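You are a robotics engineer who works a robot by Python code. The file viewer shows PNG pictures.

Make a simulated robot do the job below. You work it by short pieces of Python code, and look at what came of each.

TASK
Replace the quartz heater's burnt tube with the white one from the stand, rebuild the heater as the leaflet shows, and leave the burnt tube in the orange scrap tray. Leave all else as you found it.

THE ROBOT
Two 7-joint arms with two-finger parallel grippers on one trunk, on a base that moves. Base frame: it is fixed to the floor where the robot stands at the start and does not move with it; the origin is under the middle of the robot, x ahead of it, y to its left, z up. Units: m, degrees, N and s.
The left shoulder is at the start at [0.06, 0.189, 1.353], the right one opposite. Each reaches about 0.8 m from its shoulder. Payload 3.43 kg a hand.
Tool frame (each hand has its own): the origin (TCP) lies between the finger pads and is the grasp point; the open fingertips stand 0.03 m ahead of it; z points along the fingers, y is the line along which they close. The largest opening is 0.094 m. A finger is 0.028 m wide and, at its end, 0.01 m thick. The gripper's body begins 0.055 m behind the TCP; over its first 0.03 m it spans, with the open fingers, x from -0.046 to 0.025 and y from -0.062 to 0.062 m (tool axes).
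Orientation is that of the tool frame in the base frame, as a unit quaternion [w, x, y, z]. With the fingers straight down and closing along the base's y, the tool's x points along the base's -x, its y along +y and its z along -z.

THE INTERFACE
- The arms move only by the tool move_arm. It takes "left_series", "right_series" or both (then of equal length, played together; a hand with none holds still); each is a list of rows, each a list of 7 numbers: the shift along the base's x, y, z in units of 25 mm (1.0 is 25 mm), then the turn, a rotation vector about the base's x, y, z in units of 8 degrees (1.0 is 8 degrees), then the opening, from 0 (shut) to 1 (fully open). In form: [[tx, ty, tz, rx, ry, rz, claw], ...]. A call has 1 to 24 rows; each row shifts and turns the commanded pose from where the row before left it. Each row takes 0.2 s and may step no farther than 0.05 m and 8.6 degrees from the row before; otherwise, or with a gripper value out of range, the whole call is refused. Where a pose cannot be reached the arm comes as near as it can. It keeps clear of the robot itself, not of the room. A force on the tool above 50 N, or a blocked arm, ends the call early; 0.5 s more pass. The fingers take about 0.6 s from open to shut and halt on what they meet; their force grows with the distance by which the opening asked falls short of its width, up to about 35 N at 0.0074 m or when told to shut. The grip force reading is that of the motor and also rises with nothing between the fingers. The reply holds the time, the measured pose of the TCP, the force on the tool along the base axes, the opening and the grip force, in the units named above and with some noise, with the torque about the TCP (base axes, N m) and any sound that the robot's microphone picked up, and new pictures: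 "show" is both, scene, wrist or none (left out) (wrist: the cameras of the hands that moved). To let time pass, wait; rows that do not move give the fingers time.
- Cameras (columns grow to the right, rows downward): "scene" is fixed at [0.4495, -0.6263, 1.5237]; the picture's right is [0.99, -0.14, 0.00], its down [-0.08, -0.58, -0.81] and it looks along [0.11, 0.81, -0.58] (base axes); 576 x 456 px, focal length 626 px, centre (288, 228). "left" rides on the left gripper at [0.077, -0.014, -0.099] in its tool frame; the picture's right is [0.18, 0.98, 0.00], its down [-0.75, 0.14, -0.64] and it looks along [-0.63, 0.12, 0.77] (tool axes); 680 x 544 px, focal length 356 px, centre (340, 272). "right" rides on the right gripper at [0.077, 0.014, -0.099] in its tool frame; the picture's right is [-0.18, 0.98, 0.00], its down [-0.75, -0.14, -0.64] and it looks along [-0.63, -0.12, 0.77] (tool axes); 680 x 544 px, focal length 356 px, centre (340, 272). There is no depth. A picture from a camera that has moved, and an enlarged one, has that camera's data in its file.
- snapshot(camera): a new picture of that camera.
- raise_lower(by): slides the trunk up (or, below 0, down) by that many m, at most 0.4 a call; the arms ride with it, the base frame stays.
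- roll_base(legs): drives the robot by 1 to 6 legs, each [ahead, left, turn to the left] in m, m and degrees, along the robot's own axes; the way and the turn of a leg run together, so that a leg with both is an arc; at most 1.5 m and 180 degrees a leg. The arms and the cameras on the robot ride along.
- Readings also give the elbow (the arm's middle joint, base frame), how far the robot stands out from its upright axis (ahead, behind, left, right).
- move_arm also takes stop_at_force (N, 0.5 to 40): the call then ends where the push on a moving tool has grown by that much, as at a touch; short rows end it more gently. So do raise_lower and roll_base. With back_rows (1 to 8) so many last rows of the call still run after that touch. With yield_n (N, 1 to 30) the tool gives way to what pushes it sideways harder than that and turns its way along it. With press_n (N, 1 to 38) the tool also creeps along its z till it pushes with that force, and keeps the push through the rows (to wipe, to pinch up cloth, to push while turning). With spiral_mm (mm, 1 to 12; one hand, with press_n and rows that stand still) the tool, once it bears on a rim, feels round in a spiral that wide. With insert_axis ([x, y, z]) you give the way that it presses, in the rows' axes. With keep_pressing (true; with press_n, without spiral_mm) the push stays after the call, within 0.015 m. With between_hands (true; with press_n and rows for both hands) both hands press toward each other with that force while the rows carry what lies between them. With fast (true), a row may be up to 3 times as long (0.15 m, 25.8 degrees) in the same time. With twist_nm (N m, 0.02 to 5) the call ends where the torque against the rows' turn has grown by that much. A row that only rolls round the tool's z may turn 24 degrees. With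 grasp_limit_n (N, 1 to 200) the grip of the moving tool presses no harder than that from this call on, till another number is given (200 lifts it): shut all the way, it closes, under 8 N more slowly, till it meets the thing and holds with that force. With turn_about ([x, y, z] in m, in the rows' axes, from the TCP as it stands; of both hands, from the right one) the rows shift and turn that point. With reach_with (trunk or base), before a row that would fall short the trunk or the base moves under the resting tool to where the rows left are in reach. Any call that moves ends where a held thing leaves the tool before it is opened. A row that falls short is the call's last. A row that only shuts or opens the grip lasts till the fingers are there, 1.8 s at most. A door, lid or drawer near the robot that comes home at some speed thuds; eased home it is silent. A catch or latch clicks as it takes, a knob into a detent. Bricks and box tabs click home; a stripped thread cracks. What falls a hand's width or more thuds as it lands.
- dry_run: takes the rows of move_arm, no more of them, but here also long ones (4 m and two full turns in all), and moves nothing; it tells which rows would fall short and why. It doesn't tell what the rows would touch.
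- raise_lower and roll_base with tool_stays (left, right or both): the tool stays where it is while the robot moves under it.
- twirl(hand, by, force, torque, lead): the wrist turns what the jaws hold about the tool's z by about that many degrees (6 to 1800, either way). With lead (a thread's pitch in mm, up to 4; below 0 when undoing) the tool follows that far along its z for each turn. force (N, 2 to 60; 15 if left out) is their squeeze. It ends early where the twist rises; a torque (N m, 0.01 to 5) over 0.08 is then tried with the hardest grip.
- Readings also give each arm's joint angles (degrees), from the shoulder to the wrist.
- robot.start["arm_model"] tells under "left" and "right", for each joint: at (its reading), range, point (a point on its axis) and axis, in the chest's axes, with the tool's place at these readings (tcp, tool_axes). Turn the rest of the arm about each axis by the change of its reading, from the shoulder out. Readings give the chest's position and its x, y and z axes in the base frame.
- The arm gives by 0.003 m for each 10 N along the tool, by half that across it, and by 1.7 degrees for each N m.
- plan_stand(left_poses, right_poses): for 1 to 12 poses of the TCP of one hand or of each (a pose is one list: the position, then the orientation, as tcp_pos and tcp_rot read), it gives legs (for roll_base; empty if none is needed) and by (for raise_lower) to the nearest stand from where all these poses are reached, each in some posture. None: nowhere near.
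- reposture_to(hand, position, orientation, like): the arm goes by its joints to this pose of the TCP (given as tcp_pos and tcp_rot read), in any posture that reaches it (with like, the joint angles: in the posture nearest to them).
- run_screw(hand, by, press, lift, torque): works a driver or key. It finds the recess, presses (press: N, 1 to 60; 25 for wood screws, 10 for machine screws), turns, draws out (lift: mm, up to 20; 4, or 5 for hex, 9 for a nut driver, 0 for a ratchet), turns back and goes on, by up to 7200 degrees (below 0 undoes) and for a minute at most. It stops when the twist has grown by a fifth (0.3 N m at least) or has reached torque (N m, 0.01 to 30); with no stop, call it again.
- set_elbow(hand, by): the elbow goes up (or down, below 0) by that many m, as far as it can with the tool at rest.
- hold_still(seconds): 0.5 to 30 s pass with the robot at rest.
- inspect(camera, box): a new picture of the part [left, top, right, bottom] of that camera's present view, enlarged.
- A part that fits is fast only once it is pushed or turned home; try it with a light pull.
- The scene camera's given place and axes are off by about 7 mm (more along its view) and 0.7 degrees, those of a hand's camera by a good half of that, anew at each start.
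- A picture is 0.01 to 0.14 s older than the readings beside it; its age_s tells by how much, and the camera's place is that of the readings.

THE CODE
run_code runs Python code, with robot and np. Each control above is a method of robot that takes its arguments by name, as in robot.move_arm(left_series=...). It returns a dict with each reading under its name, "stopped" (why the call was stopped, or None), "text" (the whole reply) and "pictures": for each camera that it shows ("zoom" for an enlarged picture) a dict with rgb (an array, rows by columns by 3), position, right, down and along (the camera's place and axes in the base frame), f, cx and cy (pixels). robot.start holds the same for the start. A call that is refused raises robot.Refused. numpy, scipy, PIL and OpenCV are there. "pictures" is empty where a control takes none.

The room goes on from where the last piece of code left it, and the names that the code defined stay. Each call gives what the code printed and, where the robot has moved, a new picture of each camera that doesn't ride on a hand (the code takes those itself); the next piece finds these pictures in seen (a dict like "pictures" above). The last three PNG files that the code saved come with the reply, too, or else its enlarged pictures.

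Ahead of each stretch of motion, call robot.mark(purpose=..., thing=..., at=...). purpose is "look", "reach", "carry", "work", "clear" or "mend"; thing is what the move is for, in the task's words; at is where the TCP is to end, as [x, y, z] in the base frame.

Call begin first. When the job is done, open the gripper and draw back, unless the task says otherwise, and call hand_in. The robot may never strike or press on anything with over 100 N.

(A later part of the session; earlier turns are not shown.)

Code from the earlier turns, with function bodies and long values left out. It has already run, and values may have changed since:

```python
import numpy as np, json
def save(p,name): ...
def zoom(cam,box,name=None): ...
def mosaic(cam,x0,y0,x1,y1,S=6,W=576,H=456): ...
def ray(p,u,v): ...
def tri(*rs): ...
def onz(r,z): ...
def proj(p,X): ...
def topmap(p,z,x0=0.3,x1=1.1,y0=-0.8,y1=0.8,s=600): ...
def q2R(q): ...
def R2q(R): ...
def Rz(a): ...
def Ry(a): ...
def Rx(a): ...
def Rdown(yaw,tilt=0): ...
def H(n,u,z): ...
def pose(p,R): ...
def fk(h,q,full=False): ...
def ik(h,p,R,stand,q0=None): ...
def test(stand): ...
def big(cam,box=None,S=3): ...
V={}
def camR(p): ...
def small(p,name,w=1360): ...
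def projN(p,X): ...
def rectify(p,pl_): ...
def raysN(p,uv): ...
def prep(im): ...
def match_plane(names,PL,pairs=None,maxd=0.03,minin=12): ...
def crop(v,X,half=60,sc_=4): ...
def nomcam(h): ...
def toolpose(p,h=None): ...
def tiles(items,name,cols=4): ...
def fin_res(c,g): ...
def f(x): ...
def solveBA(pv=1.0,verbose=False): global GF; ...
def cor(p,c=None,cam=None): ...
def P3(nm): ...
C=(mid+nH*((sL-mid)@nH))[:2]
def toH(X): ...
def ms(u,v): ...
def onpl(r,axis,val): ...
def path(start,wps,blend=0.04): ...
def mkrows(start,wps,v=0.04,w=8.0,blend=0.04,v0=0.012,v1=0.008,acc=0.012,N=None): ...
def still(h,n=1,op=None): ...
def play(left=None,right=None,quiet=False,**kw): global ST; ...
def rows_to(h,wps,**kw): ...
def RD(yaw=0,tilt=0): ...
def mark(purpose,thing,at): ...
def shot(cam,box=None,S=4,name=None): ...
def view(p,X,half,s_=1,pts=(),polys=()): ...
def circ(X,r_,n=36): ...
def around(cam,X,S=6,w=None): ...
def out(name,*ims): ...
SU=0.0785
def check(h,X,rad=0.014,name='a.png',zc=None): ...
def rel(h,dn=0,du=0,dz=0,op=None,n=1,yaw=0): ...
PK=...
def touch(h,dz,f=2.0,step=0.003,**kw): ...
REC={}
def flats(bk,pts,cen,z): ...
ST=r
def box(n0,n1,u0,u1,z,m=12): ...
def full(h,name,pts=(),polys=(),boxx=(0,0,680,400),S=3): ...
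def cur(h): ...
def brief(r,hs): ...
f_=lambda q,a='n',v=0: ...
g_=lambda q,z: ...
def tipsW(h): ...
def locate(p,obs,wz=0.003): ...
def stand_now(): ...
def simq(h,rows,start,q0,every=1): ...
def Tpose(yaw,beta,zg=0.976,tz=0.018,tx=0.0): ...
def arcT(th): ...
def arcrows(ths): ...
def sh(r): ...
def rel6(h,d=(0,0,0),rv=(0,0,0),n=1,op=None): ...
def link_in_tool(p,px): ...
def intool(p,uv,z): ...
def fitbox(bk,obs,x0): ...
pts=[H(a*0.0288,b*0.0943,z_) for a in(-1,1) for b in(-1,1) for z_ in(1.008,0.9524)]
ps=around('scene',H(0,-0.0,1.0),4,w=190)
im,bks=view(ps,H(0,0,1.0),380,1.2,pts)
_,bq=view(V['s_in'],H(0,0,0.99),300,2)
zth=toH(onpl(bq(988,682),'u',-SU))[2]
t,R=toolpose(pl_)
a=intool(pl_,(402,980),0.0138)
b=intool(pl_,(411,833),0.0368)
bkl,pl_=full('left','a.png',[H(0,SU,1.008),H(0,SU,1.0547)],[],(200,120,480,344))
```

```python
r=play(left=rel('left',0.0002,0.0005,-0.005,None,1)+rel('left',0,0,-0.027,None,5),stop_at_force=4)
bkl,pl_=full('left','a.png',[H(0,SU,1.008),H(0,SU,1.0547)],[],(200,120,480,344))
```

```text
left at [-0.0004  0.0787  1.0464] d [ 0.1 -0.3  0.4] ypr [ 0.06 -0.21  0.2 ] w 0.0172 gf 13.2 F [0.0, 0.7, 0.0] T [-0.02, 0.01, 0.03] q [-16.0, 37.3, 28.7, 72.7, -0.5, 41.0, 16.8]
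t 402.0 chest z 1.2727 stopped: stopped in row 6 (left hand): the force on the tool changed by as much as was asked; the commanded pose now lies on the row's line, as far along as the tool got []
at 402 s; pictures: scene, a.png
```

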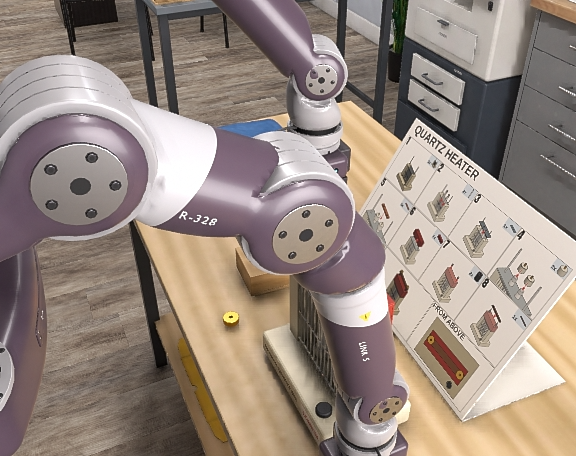

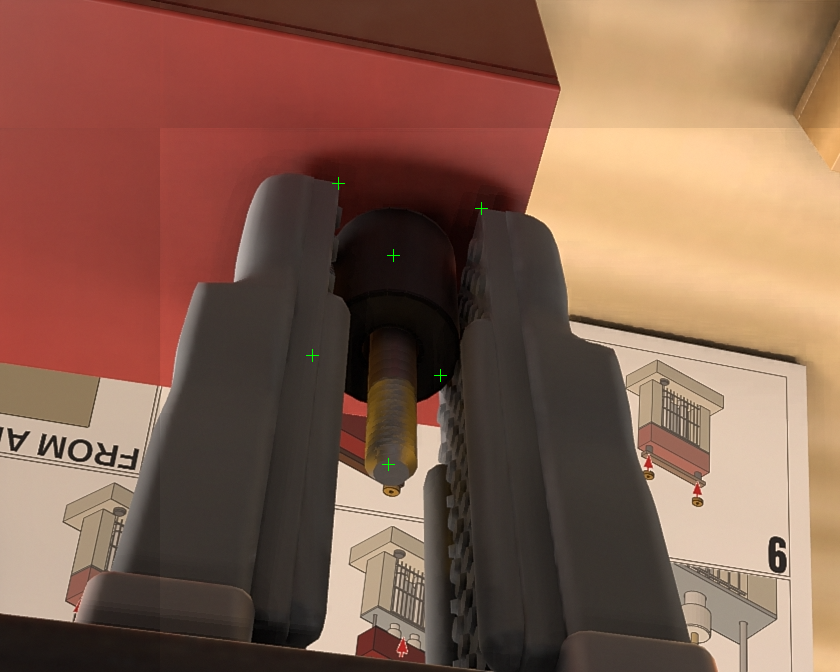

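```python
mark('reach','right spacer',H(*PK['spR'],0.805))
play(left=still('left',4,0.34),right=rel('right',0,0.001,0.0003,0.24,1)+still('right',3,0.0),grasp_limit_n=14)
if ST['right_gripper_width']>0.015:
    mark('carry','right spacer',H(0,-SU,1.045))
    t,R=cur('right'); h0=toH(t)
    rr=mkrows((t,R,0),[(H(h0[0],h0[1],0.91),RD(90)),(H(-0.05,-0.18,1.115),RD(90)),(H(-0.0012,-SU-0.001,1.12),RD(90)),(H(-0.0012,-SU-0.001,1.096),RD(90))],blend=[0.05,0.05,0.016],v=0.04,v0=0.008,v1=0.005)
    t,R=cur('left'); h0=toH(t); hp=toH(REC['nutL'][0])
    rl=mkrows((t,R,0.34),[(H(h0[0],h0[1],1.115),RD()),(H(-0.08,0.18,1.09),RD(),0.42),(H(hp[0],hp[1],0.90),RD()),(H(hp[0],hp[1],hp[2]+0.0005),RD(),0.42)],blend=[0.02,0.06,0.05],v=0.042,v0=0.008)
    print(len(rl),len(rr))
    play(left=rl,right=rr)
bkr,pr_=full('right','a.png',[H(0,-SU,1.008),H(0,-SU,1.0404)],[],(250,40,430,290),5)
ps=around('scene',H(0,-SU,1.055),6); im,bks=view(ps,H(0,-SU,1.055),150,3,[H(0,-SU,1.0547)]); out('b.png',im)
bkl,pl_=full('left','c.png',[],[],(200,120,480,344))
```

```text
left at [-0.0007  0.0788  1.0465] d [ 0.1 -0.3  0.3] ypr [ 0.07 -0.13  0.22] w 0.0322 gf 0.0 F [0.2, 0.6, -0.3] T [0.0, 0.04, 0.02] q [-16.0, 37.3, 28.7, 72.8, -0.5, 41.0, 16.8]
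right at [-0.0642 -0.1898  0.806 ] d [ 0.3 -0.4  1.4] ypr [90.4  -0.14  0.02] w 0.0173 gf 13.3 F [-1.1, -1.4, 0.2] T [-0.02, -0.03, 0.01] q [2.5, 64.1, 41.9, 60.4, 0.5, 13.6, -93.9]
t 403.6 chest z 1.2728 stopped: None []
14 14
left at [-0.0959  0.1892  0.806 ] d [-0.6  0.4  0.4] ypr [-0.16 -0.22 -0.03] w 0.0396 gf 0.1 F [0.3, 0.2, 0.4] T [0.01, 0.0, -0.01] q [-2.7, 60.4, 45.1, 68.0, 0.0, 6.1, 3.0]
right at [-0.001  -0.0798  1.0967] d [-0.4 -1.5  0.3] ypr [89.86 -0.1  -0.29] w 0.0173 gf 13.2 F [-0.1, 0.5, 1.6] T [-0.02, 0.03, 0.0] q [-11.8, 29.9, 29.0, 74.6, 0.0, 46.2, -78.5]
t 407.5 chest z 1.2739 stopped: None []
at 408 s; pictures: scene, a.png, b.png, c.png
```

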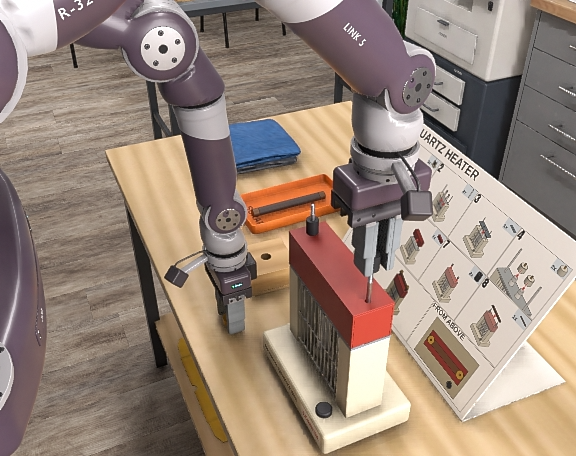

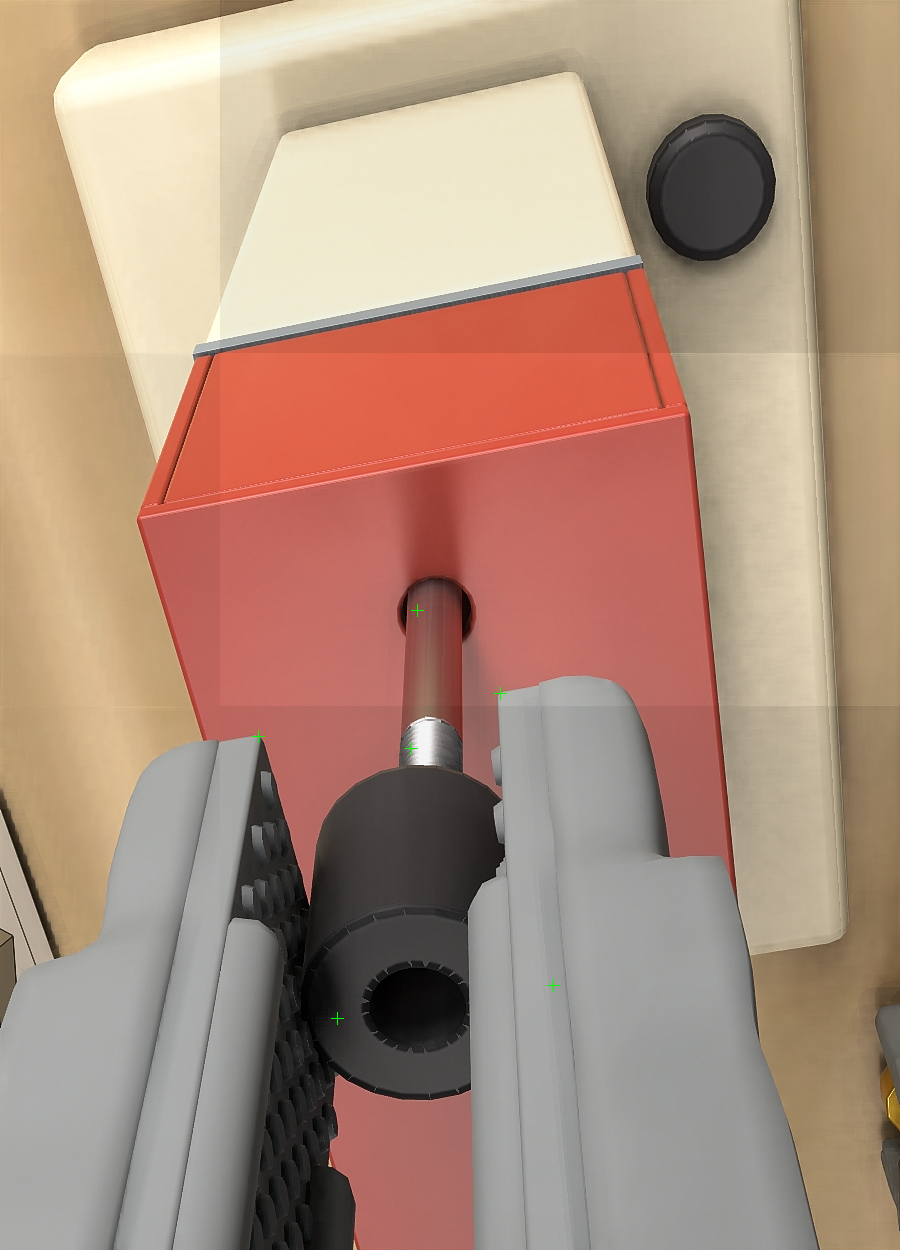

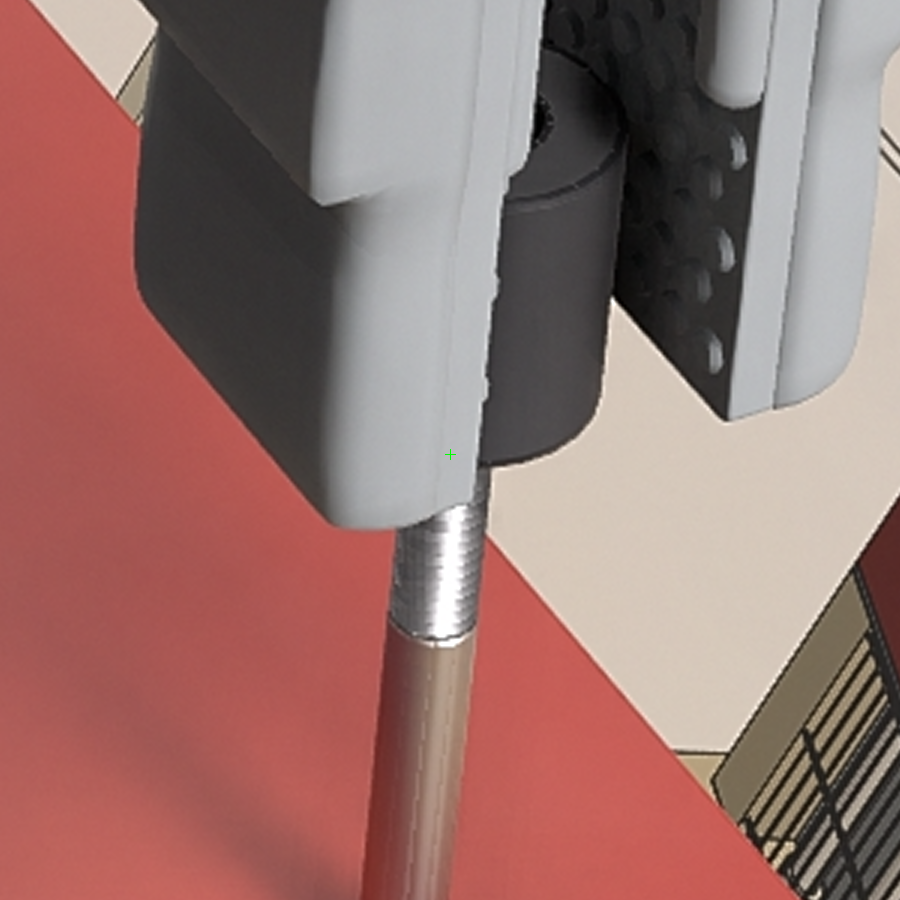

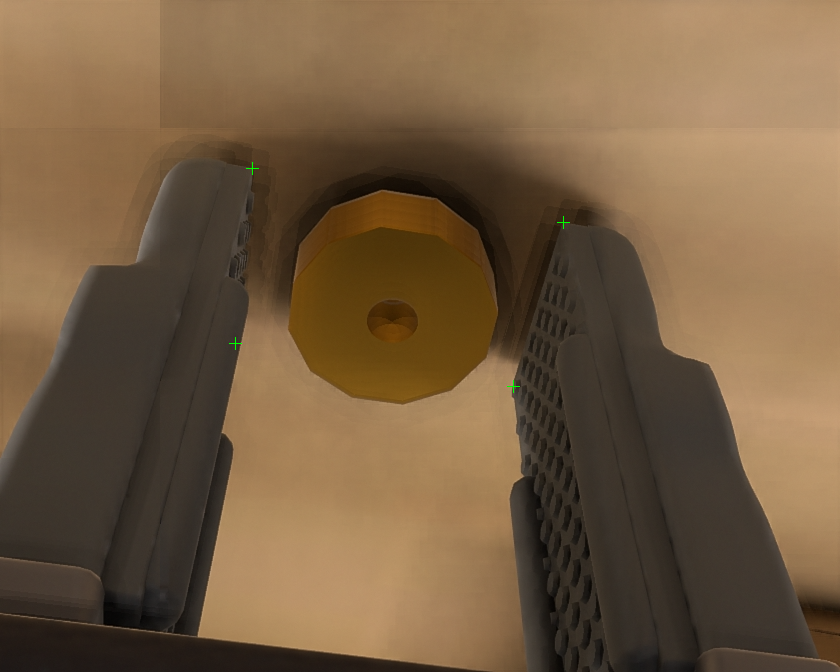

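```python
d=H(0,-SU,zth)-onz(bkr(432,745),zth); print('shift',toH(np.r_[C,0]+d))
top,e=tri(sh(bkr(417,1006)),bks(500,118)); print('top',toH(top),e)
b,e=tri(sh(bkr(421,852)),bks(474,378)); print('bottom',toH(b),e)
t,R=toolpose(pr_); print(toH(t+d),R.T@(top-t-d))
```

```text
shift [ 0.0021 -0.0001  0.    ]
top [ 0.0009 -0.0787  1.0831] [0.3, 0.3]
bottom [ 0.0006 -0.0795  1.0618] [0.1, 0.1]
[ 0.0006 -0.0813  1.0971] [-0.0026 -0.0002  0.014 ]
at 408 s; pictures: none, as the robot has not moved
```

```python
r=play(right=rel('right',-0.0007,0.0003,-0.003,None,1)+rel('right',0,0,-0.006,None,2)+rel('right',0,0,-0.048,None,8),stop_at_force=4)
ps=around('scene',H(0,-SU,1.03),6); im,bks=view(ps,H(0,-SU,1.03),200,2,[H(0,-SU,1.0547)],[circ(H(0,-SU,1.008),0.009)]); out('b.png',im)
```

```text
right at [-0.0016 -0.079   1.0774] d [-0.5 -1.4  0.5] ypr [89.82 -0.02 -0.24] w 0.0173 gf 13.2 F [1.1, -1.8, 0.5] T [-0.01, -0.01, 0.0] q [-12.0, 31.7, 30.0, 74.1, 0.0, 43.7, -78.3]
t 409.4 chest z 1.2738 stopped: stopped in row 6 (right hand): the force on the tool changed by as much as was asked; the commanded pose now lies on the row's line, as far along as the tool got []
at 409 s; pictures: scene, b.png
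```

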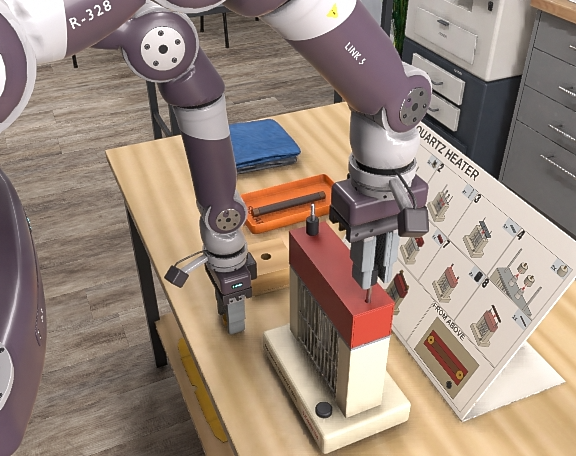

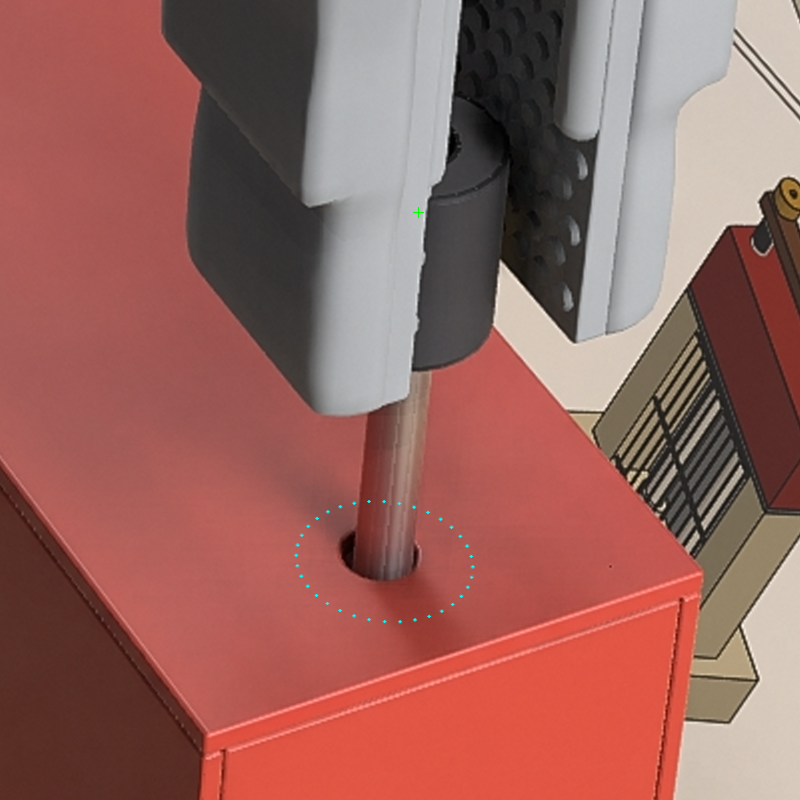

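```python
r=play(right=rel('right',0.0002,-0.0008,-0.001,None,1)+rel('right',0,0,-0.036,None,7),stop_at_force=4)
ps=around('scene',H(0,-SU,1.03),6); im,bks=view(ps,H(0,-SU,1.03),200,2,[H(0,-SU,1.0547)],[circ(H(0,-SU,1.008),0.009)]); out('b.png',im)
```

```text
right at [-0.0018 -0.0793  1.0773] d [-0.5 -1.4  0.4] ypr [89.81 -0.05 -0.25] w 0.0173 gf 12.8 F [-0.3, 0.5, -0.8] T [-0.02, -0.05, -0.02] q [-11.9, 31.6, 30.1, 74.3, 0.1, 43.6, -78.5]
t 410.5 chest z 1.2738 stopped: stopped in row 3 (right hand): the force on the tool changed by as much as was asked; the commanded pose now lies on the row's line, as far along as the tool got []
at 410 s; pictures: scene, b.png
```

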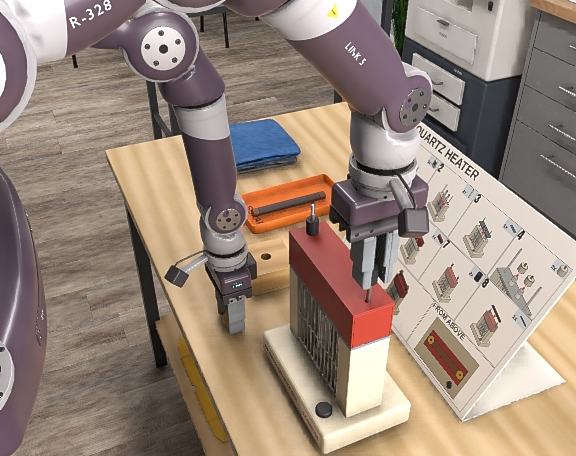

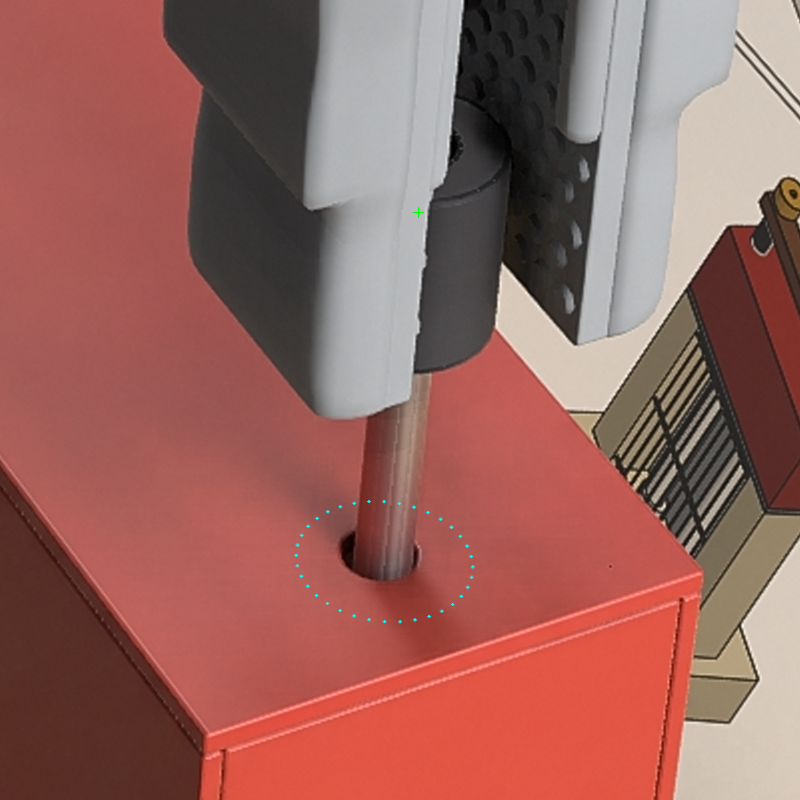

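```python
bkr,pr_=full('right','a.png',[],[],(280,130,390,270),6)
im,bks=view(ps,H(0,-SU,1.04),130,4); out('b.png',im)
```

```text
at 410 s; pictures: a.png, b.png
```

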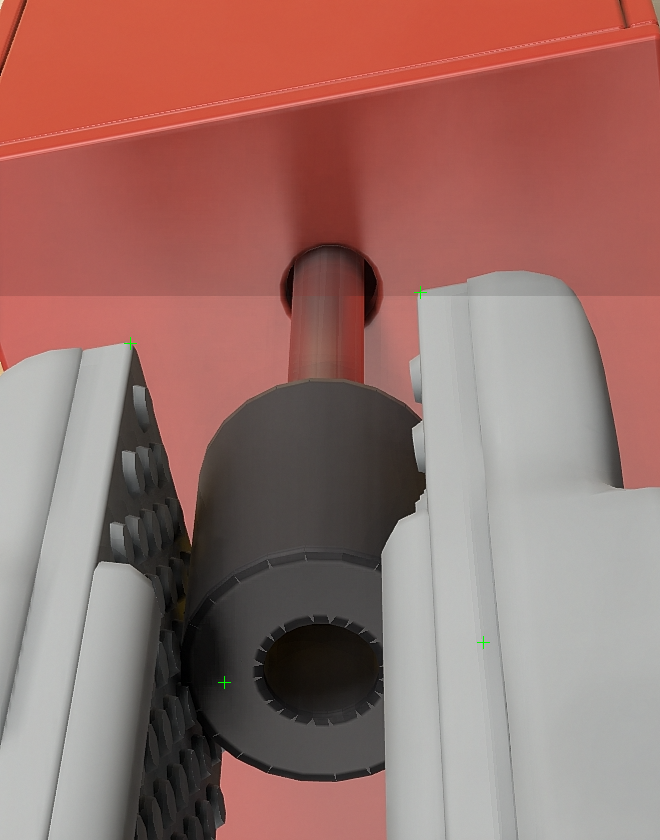

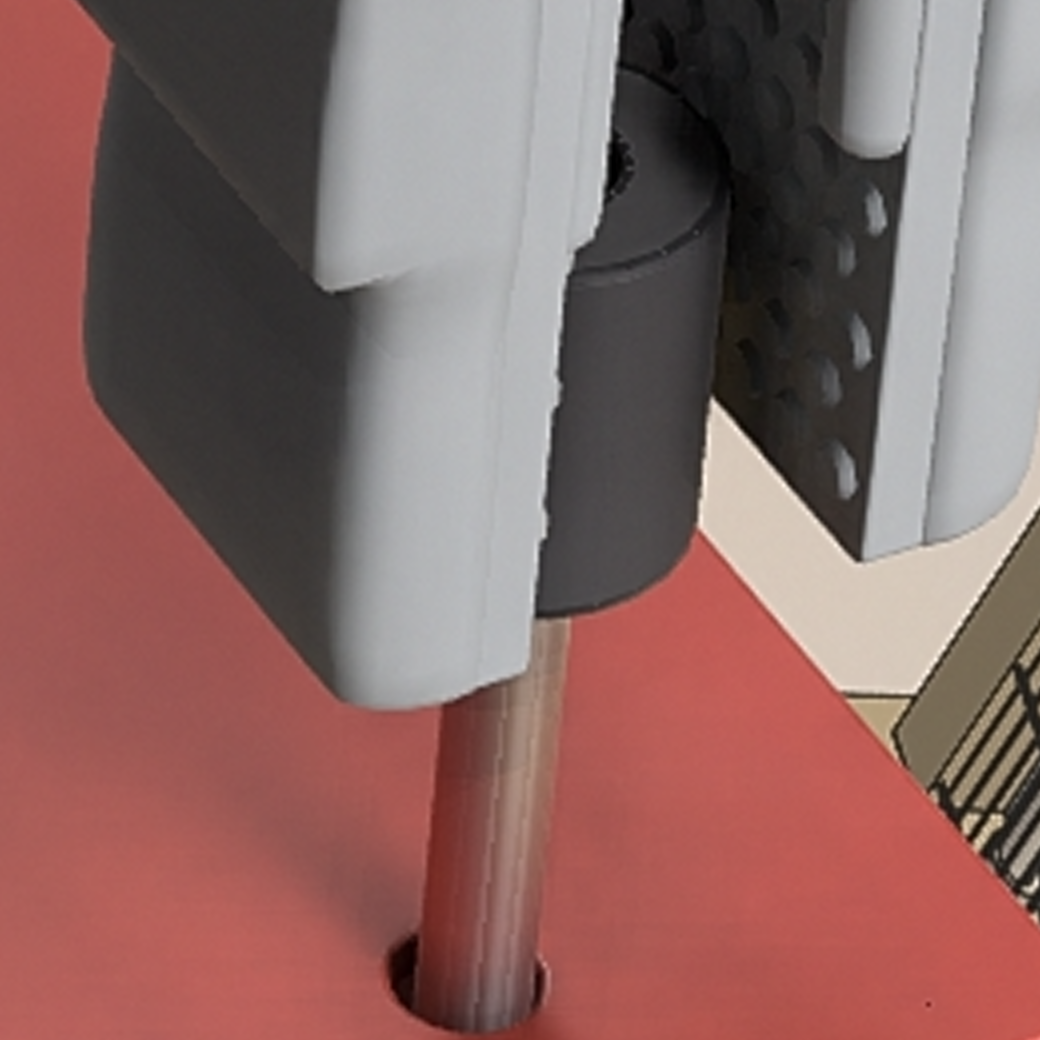

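```python
r=play(right=rel('right',-0.0003,-0.0007,0.001,None,1)+still('right',1)+rel('right',0,0,-0.003,None,1)+rel('right',0,0,-0.035,None,7),stop_at_force=5)
ps=around('scene',H(0,-SU,1.03),6); im,bks=view(ps,H(0,-SU,1.03),200,2,[H(0,-SU,1.0547)],[circ(H(0,-SU,1.008),0.009)]); out('b.png',im)
```

```text
right at [-0.0016 -0.0808  1.0453] d [-0.1 -0.6 -0.1] ypr [89.87 -0.12 -0.22] w 0.0173 gf 13.0 F [-0.6, -0.7, -1.0] T [0.02, 0.01, 0.02] q [-11.8, 35.1, 31.5, 73.1, 0.0, 40.0, -78.5]
t 413.2 chest z 1.2738 stopped: stopped in row 10 (right hand): the force on the tool changed by as much as was asked; the commanded pose now lies on the row's line, as far along as the tool got []
at 413 s; pictures: scene, b.png
```

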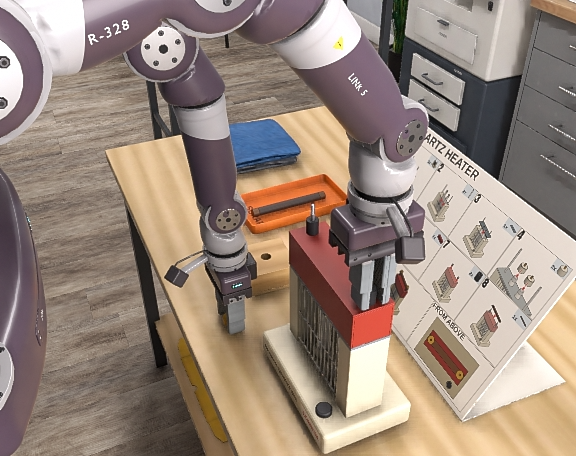

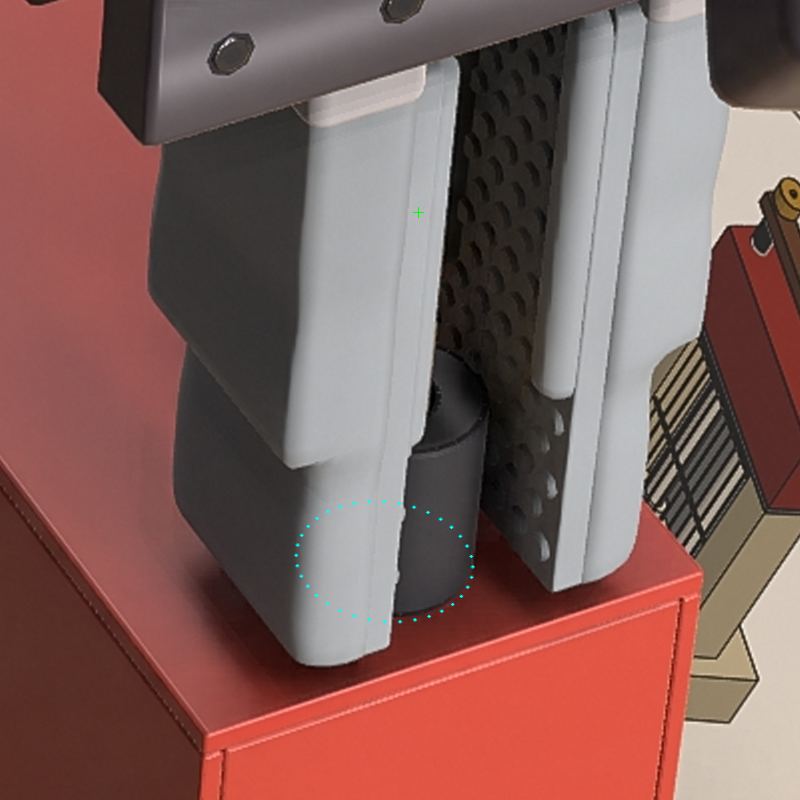

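```python
bkl,pl_=full('left','c.png',[],[],(200,120,480,344))
a=intool(pl_,(392,321),0.021); print(a)
mark('reach','left nut',H(*PK['nutL'],0.8045))
play(right=still('right',4,0.34),left=rel('left',-a[0]*0.8,0,-0.001,0.33,1)+still('left',3,0.0),grasp_limit_n=15)
t,R=cur('right'); h0=toH(t); hp=toH(REC['handle'][0])
mark('reach','handle',REC['handle'][0])
rr=mkrows((t,R,0.34),[(H(h0[0],h0[1],1.112),RD(90)),(H(-0.07,-0.27,1.07),RD(90),0.40),(H(hp[0],hp[1],0.90),RD(90)),(H(hp[0],hp[1],hp[2]+0.002),RD(90),0.40)],blend=[0.02,0.07,0.05],v=0.042,v0=0.008)
t,R=cur('left'); h0=toH(t)
rl=mkrows((t,R,0),[(H(h0[0],h0[1],0.90),RD()),(H(-0.05,0.23,1.10),RD())],blend=0.05,v=0.035,v0=0.008)
play(left=rl,right=rr)
bkr,pr_=full('right','a.png',[],[],(120,0,560,400),2)
bkl,pl_=full('left','c.png',[],[],(270,160,400,270),6)
```

```text
[-0.0001  0.0001  0.021 ]
left at [-0.0953  0.1905  0.8049] d [-0.1  0.7  0.7] ypr [-0.09 -0.05 -0.1 ] w 0.0267 gf 13.4 F [-0.3, -0.9, -0.2] T [0.02, -0.01, 0.0] q [-2.6, 60.8, 44.8, 67.5, 0.6, 6.7, 2.4]
right at [-0.0015 -0.0804  1.0454] d [-0.1 -0.6 -0.1] ypr [89.87 -0.11 -0.18] w 0.0321 gf 0.0 F [-0.4, 0.1, -0.1] T [0.03, -0.01, -0.01] q [-11.8, 35.2, 31.4, 73.0, 0.0, 40.1, -78.5]
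t 414.6 chest z 1.2739 stopped: None []
left at [-0.051   0.2291  1.0998] d [-0.2 -0.2 -0. ] ypr [-0.05 -0.08 -0.12] w 0.0267 gf 13.4 F [-0.3, 0.0, -0.7] T [0.04, 0.0, 0.01] q [3.6, 18.9, 32.6, 89.8, 0.2, 38.5, -3.4]
right at [-0.1003 -0.3601  0.8005] d [-0.2 -0.4  0.3] ypr [89.95  0.07  0.03] w 0.0371 gf 0.0 F [-1.2, -0.6, -1.2] T [0.0, 0.01, -0.02] q [28.1, 67.3, 38.7, 58.4, 0.0, 15.5, -118.5]
t 419.1 chest z 1.2732 stopped: None []
at 419 s; pictures: scene, a.png, c.png
```

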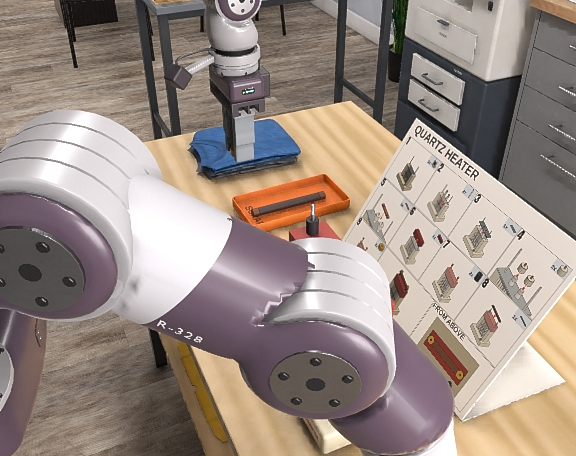

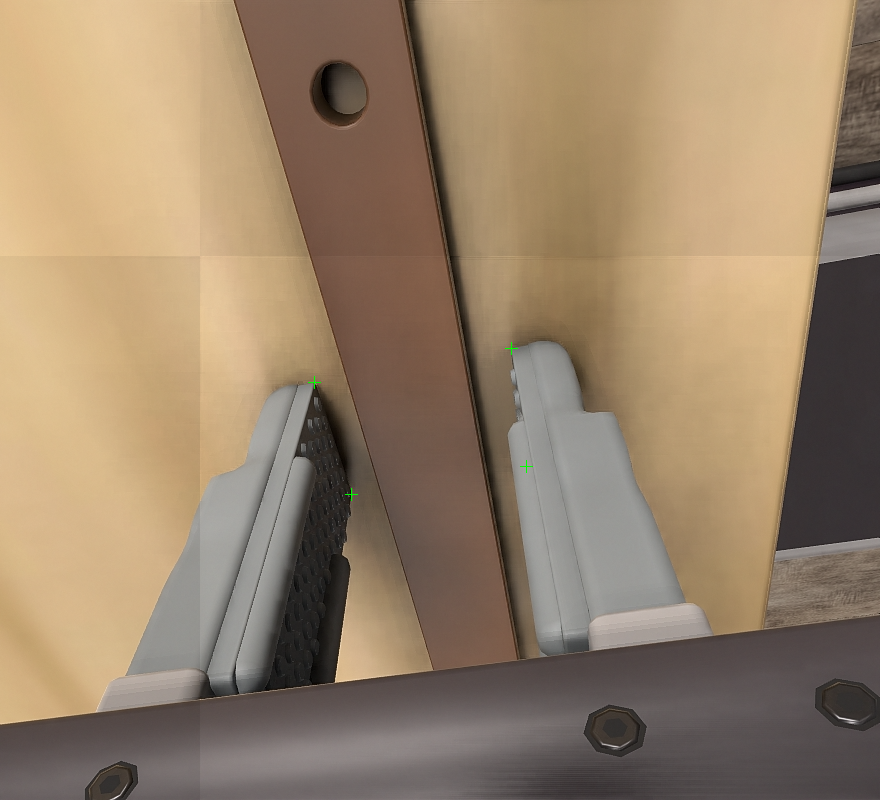

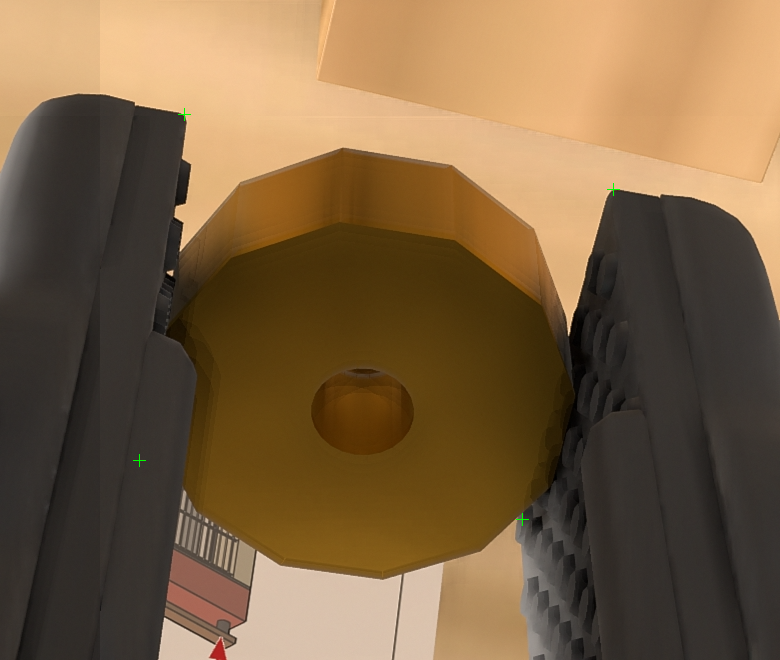

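```python
play(right=still('right',4,0.0),grasp_limit_n=18)
bkr,pr_=full('right','a.png',[],[],(120,0,560,400),2)
hh=intool(pr_,(340,93),0.0222); print(hh); uT=-SU+hh[0]
if ST['right_gripper_width']>0.019:
    mark('carry','handle',H(0,uT,1.062))
    t,R=cur('right'); h0=toH(t)
    rr=mkrows((t,R,0),[(H(h0[0],h0[1],0.90),RD(90)),(H(-0.075,-0.25,1.115),RD(90)),(H(-0.0012,uT,1.115),RD(90)),(H(-0.0012,uT,1.0895),RD(90))],blend=[0.05,0.07,0.016],v=0.04,v0=0.008,v1=0.005,acc=0.009)
    play(right=rr)
bkr,pr_=full('right','a.png',[],[],(230,0,350,100),6)
ps=around('scene',H(0,0,1.05),5,w=170)
pts=[H(a*0.011,b*0.0943,z_) for a in(-1,1) for b in(-1,1) for z_ in(1.067,1.058)]
im,bks=view(ps,H(0,0,1.05),425,1.4,pts+[H(0.0,-SU,1.067)]); out('b.png',im)
bkl,pl_=full('left','c.png',[],[],(0,0,400,400),3)
```

```text
right at [-0.1003 -0.3603  0.8004] d [-0.1 -0.5  0.3] ypr [89.95  0.04 -0.  ] w 0.0212 gf 16.5 F [-0.8, -0.7, -0.6] T [0.02, 0.03, -0.03] q [28.2, 67.4, 38.7, 58.4, 0.2, 15.5, -118.8]
t 420.9 chest z 1.2732 stopped: None []
[ 0.061  -0.0002  0.0222]
right at [-0.0023 -0.0161  1.092 ] d [-0.2 -0.2  0.3] ypr [89.97  0.01 -0.01] w 0.0212 gf 17.2 F [0.5, -0.4, -0.1] T [-0.01, 0.03, 0.03] q [-19.5, 34.6, 26.1, 71.1, -0.1, 48.1, -70.9]
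t 425.9 chest z 1.2733 stopped: None []
at 426 s; pictures: scene, a.png, b.png, c.png
```

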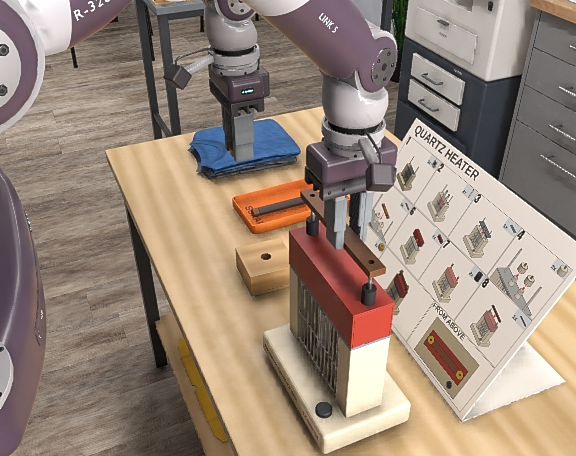

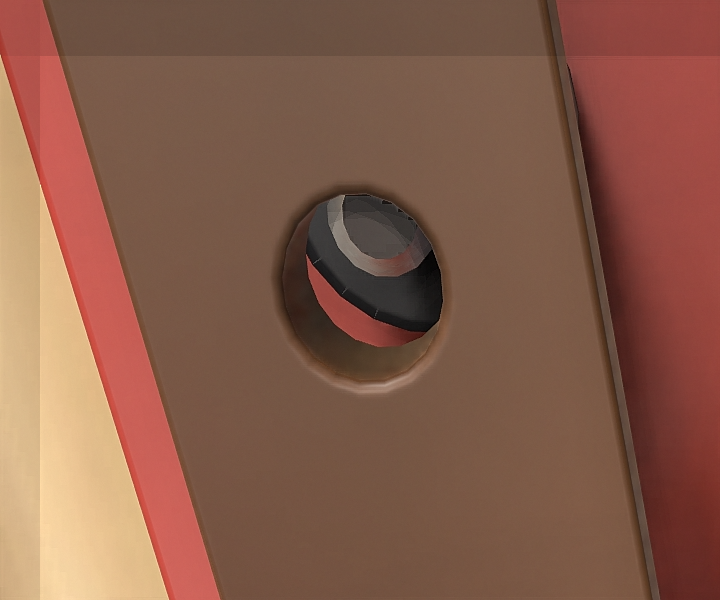

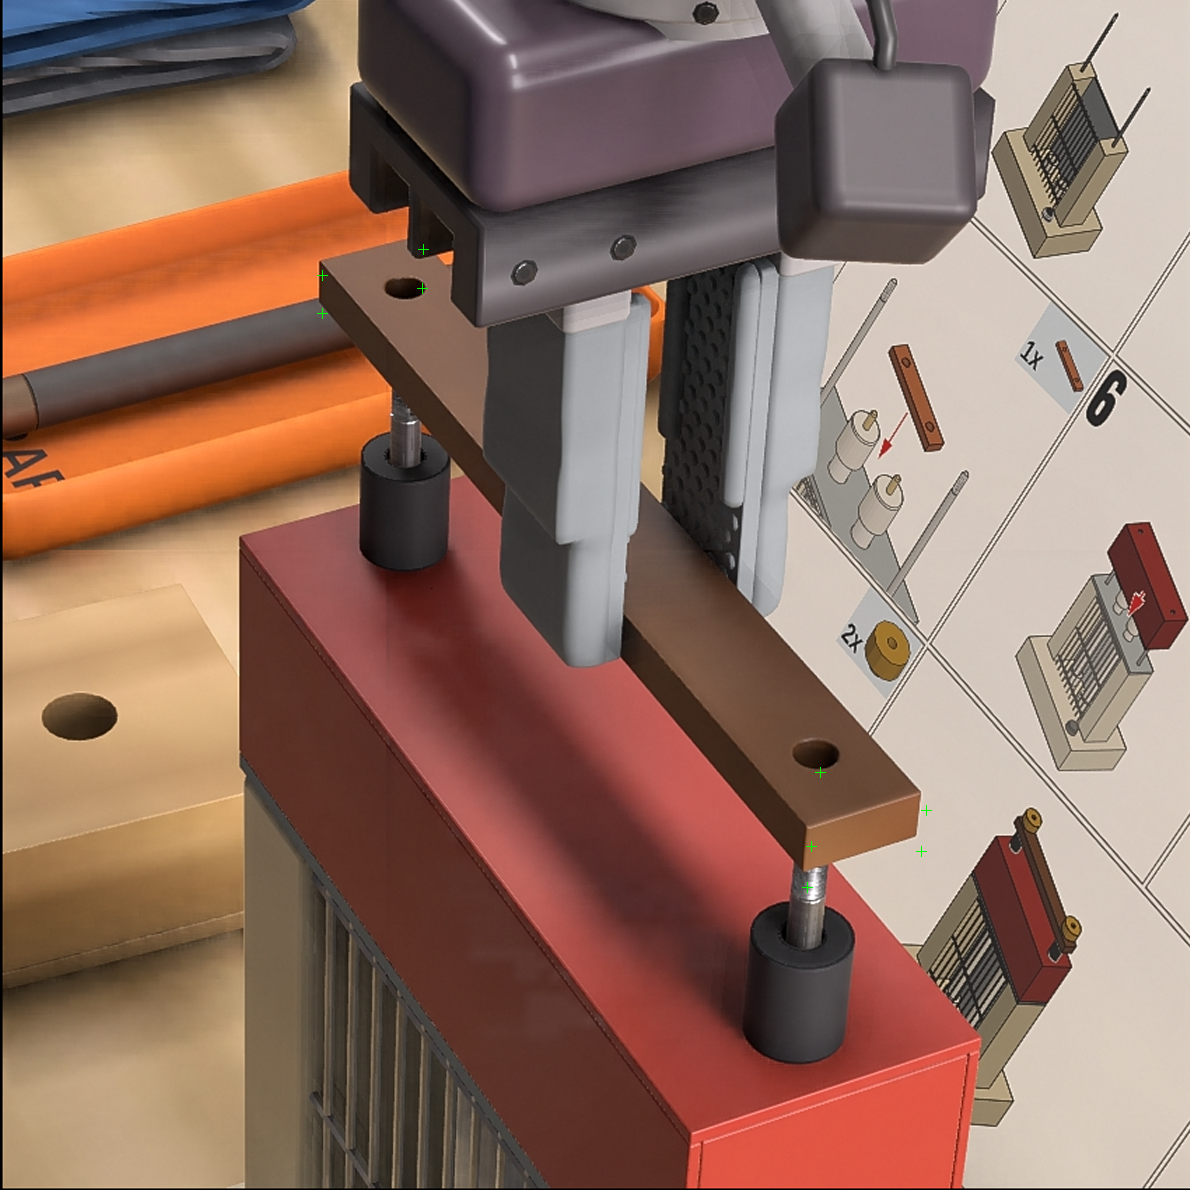

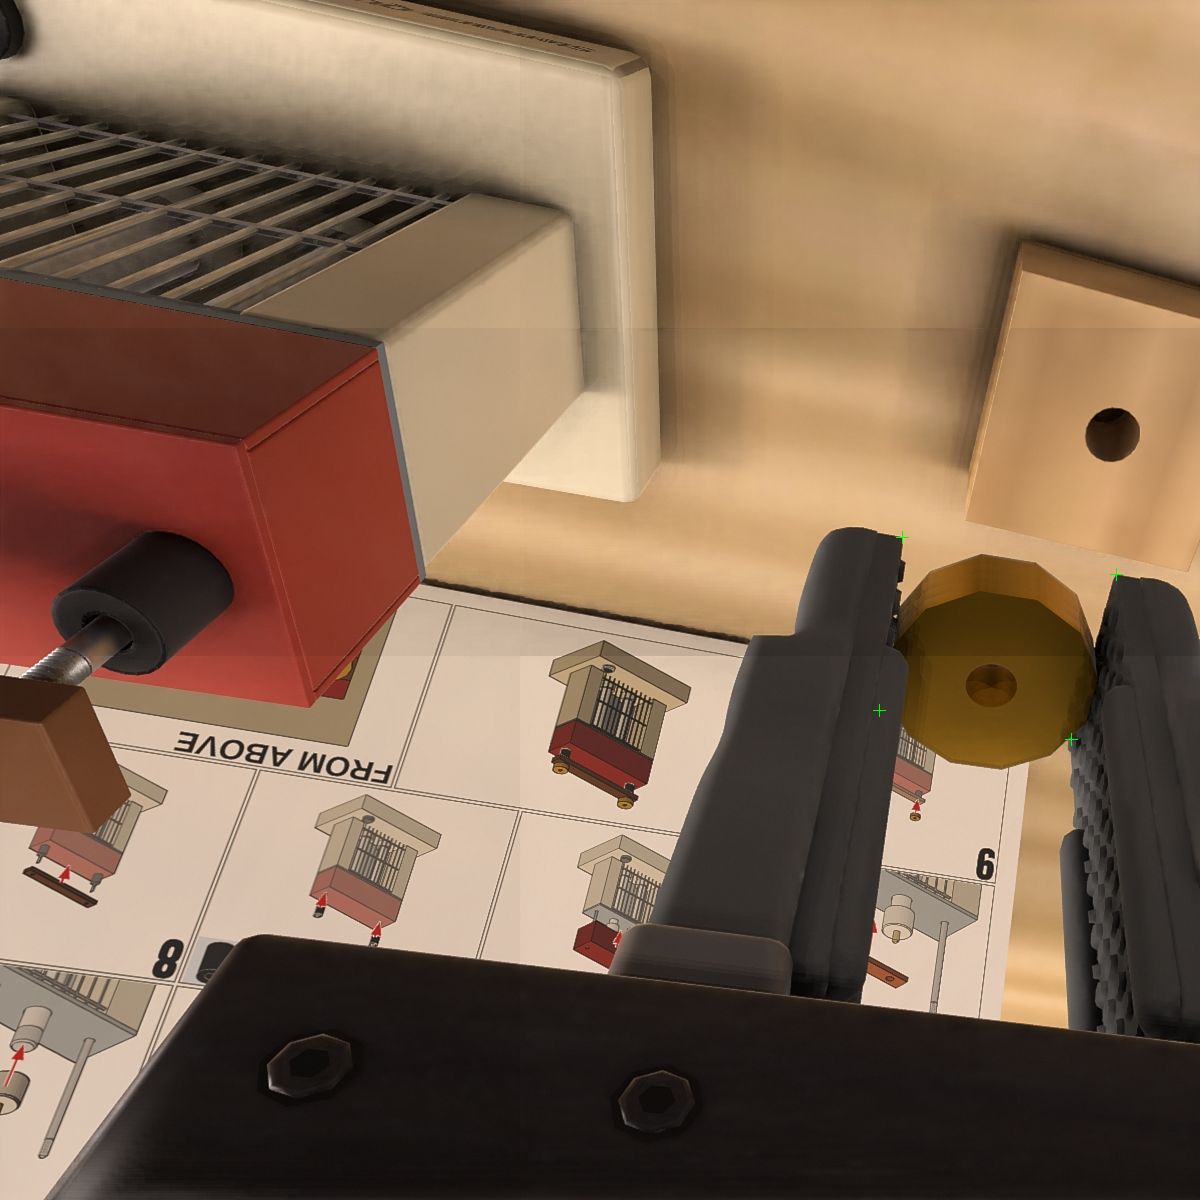

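```python
d=H(0,-SU,1.0547)-onz(bkr(382,217),1.0547)
X,e=tri(sh(bkr(362,289)),bks(815,754)); hR=toH(X); print('holeR',hR,e)
print('holeL',toH(onpl(bks(404,288),'u',hR[1]+2*SU)))
```

```text
holeR [-0.0003 -0.0772  1.0701] [0.1, 0.1]
holeL [-0.0004  0.0798  1.0696]
at 426 s; pictures: none, as the robot has not moved
```

```python
r=play(right=rel('right',0.0002,-0.0012,-0.003,None,1)+rel('right',0,0,-0.006,None,2)+rel('right',0,0,-0.026,None,5),stop_at_force=4)
bkr,pr_=full('right','a.png',[],[],(230,0,350,100),6)
ps=around('scene',H(0,0,1.04),5,w=170)
pts=[H(a*0.011,b*0.0943,z_) for a in(-1,1) for b in(-1,1) for z_ in(1.040,1.031)]
im,bks=view(ps,H(0,0,1.04),425,1.2,pts); out('b.png',im)
```

```text
right at [-0.001  -0.0163  1.0625] d [ 0.2 -0.4 -0. ] ypr [89.93  0.08 -0.04] w 0.0212 gf 16.4 F [-0.3, 0.1, 0.5] T [-0.05, -0.02, -0.02] q [-19.4, 37.6, 27.3, 70.2, -0.1, 44.8, -71.0]
t 428.1 chest z 1.2732 stopped: stopped in row 8 (right hand): the force on the tool changed by as much as was asked; the commanded pose now lies on the row's line, as far along as the tool got []
at 428 s; pictures: scene, a.png, b.png
```

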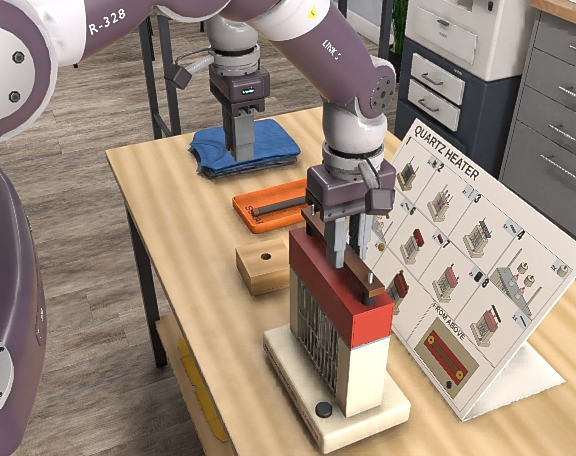

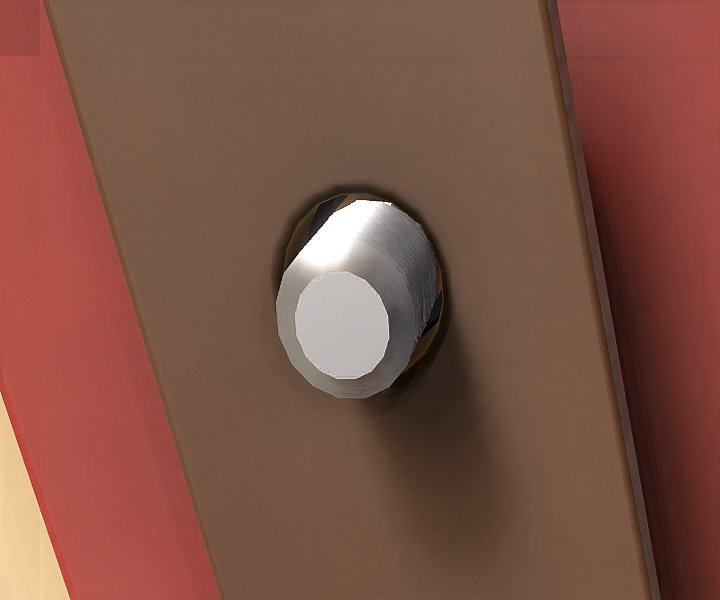

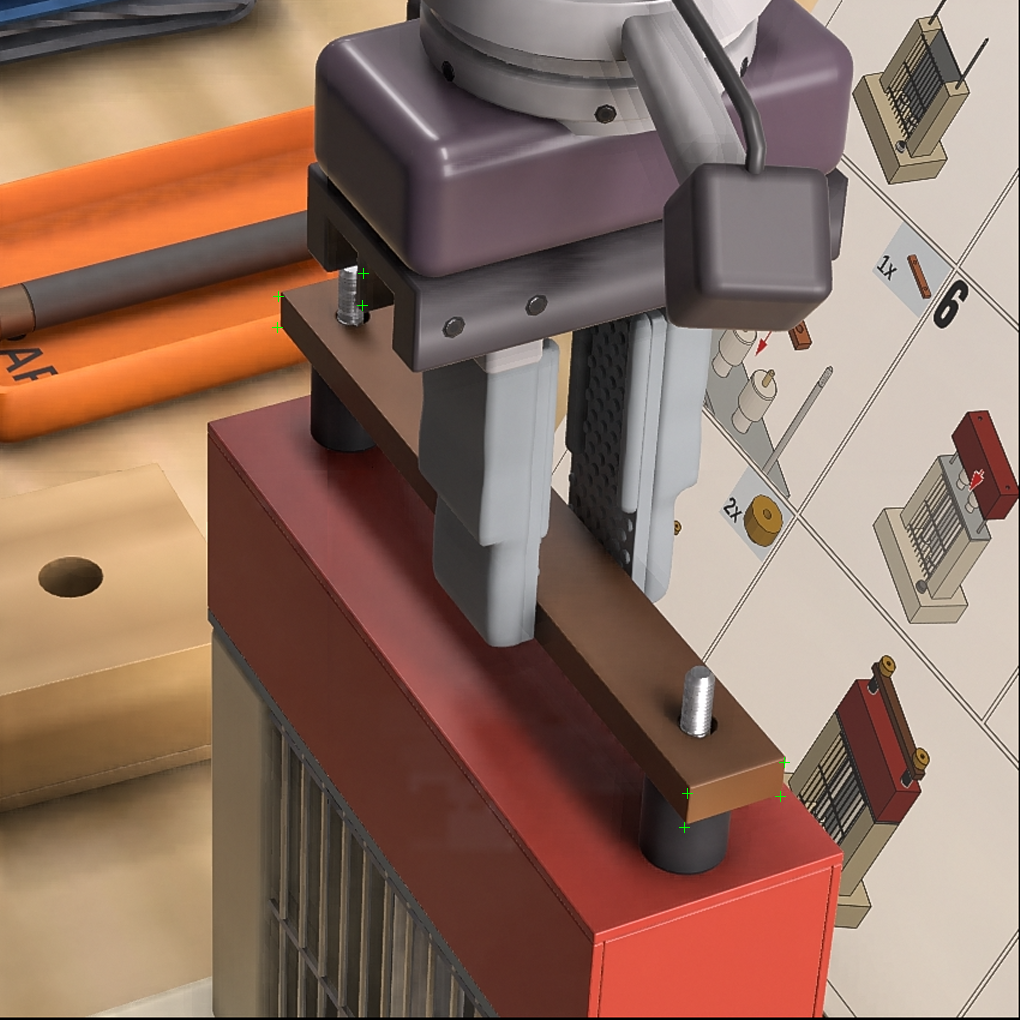

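```python
mark('clear','handle',H(0,-0.02,1.11))
play(right=still('right',2,0.40),quiet=True)
t,R=cur('right'); h0=toH(t); hp=toH(REC['nutR'][0])
mark('reach','right nut',REC['nutR'][0])
rr=mkrows((t,R,0.40),[(H(h0[0],h0[1],1.11),RD(90)),(H(-0.11,-0.165,1.08),RD(90),0.42),(H(hp[0],hp[1],0.90),RD(90)),(H(hp[0],hp[1]+0.0005,hp[2]+0.001),RD(90),0.42)],blend=[0.02,0.06,0.05],v=0.042,v0=0.008)
rl=still('left',5)+rows_to('left',[(H(-0.001,SU,1.118),RD()),(H(-0.001,SU,1.095),RD())],blend=0.016,v=0.035,v1=0.005)
play(left=rl,right=rr)
bkr,pr_=full('right','a.png',[],[],(270,160,400,270),6)
bkl,pl_=full('left','b.png',[H(0,SU,1.0404),H(0,SU,1.0547)],[],(250,70,430,290),5)
```

```text
left at [-0.002   0.0781  1.0952] d [ 0.2 -0.4 -0.3] ypr [-0.04 -0.05 -0.06] w 0.0267 gf 14.0 F [-0.7, -0.7, -1.3] T [-0.01, 0.0, -0.02] q [-15.9, 32.2, 26.2, 74.8, 0.0, 46.6, 16.2]
right at [-0.1243 -0.177   0.8068] d [ 0.6 -1.4  0.7] ypr [90.4   0.13 -0.08] w 0.0393 gf 0.0 F [-0.4, 0.1, -0.7] T [0.02, 0.0, 0.0] q [0.5, 56.8, 49.9, 70.8, -3.9, 2.4, -87.5]
t 432.7 chest z 1.2723 stopped: None []
at 433 s; pictures: scene, a.png, b.png
```

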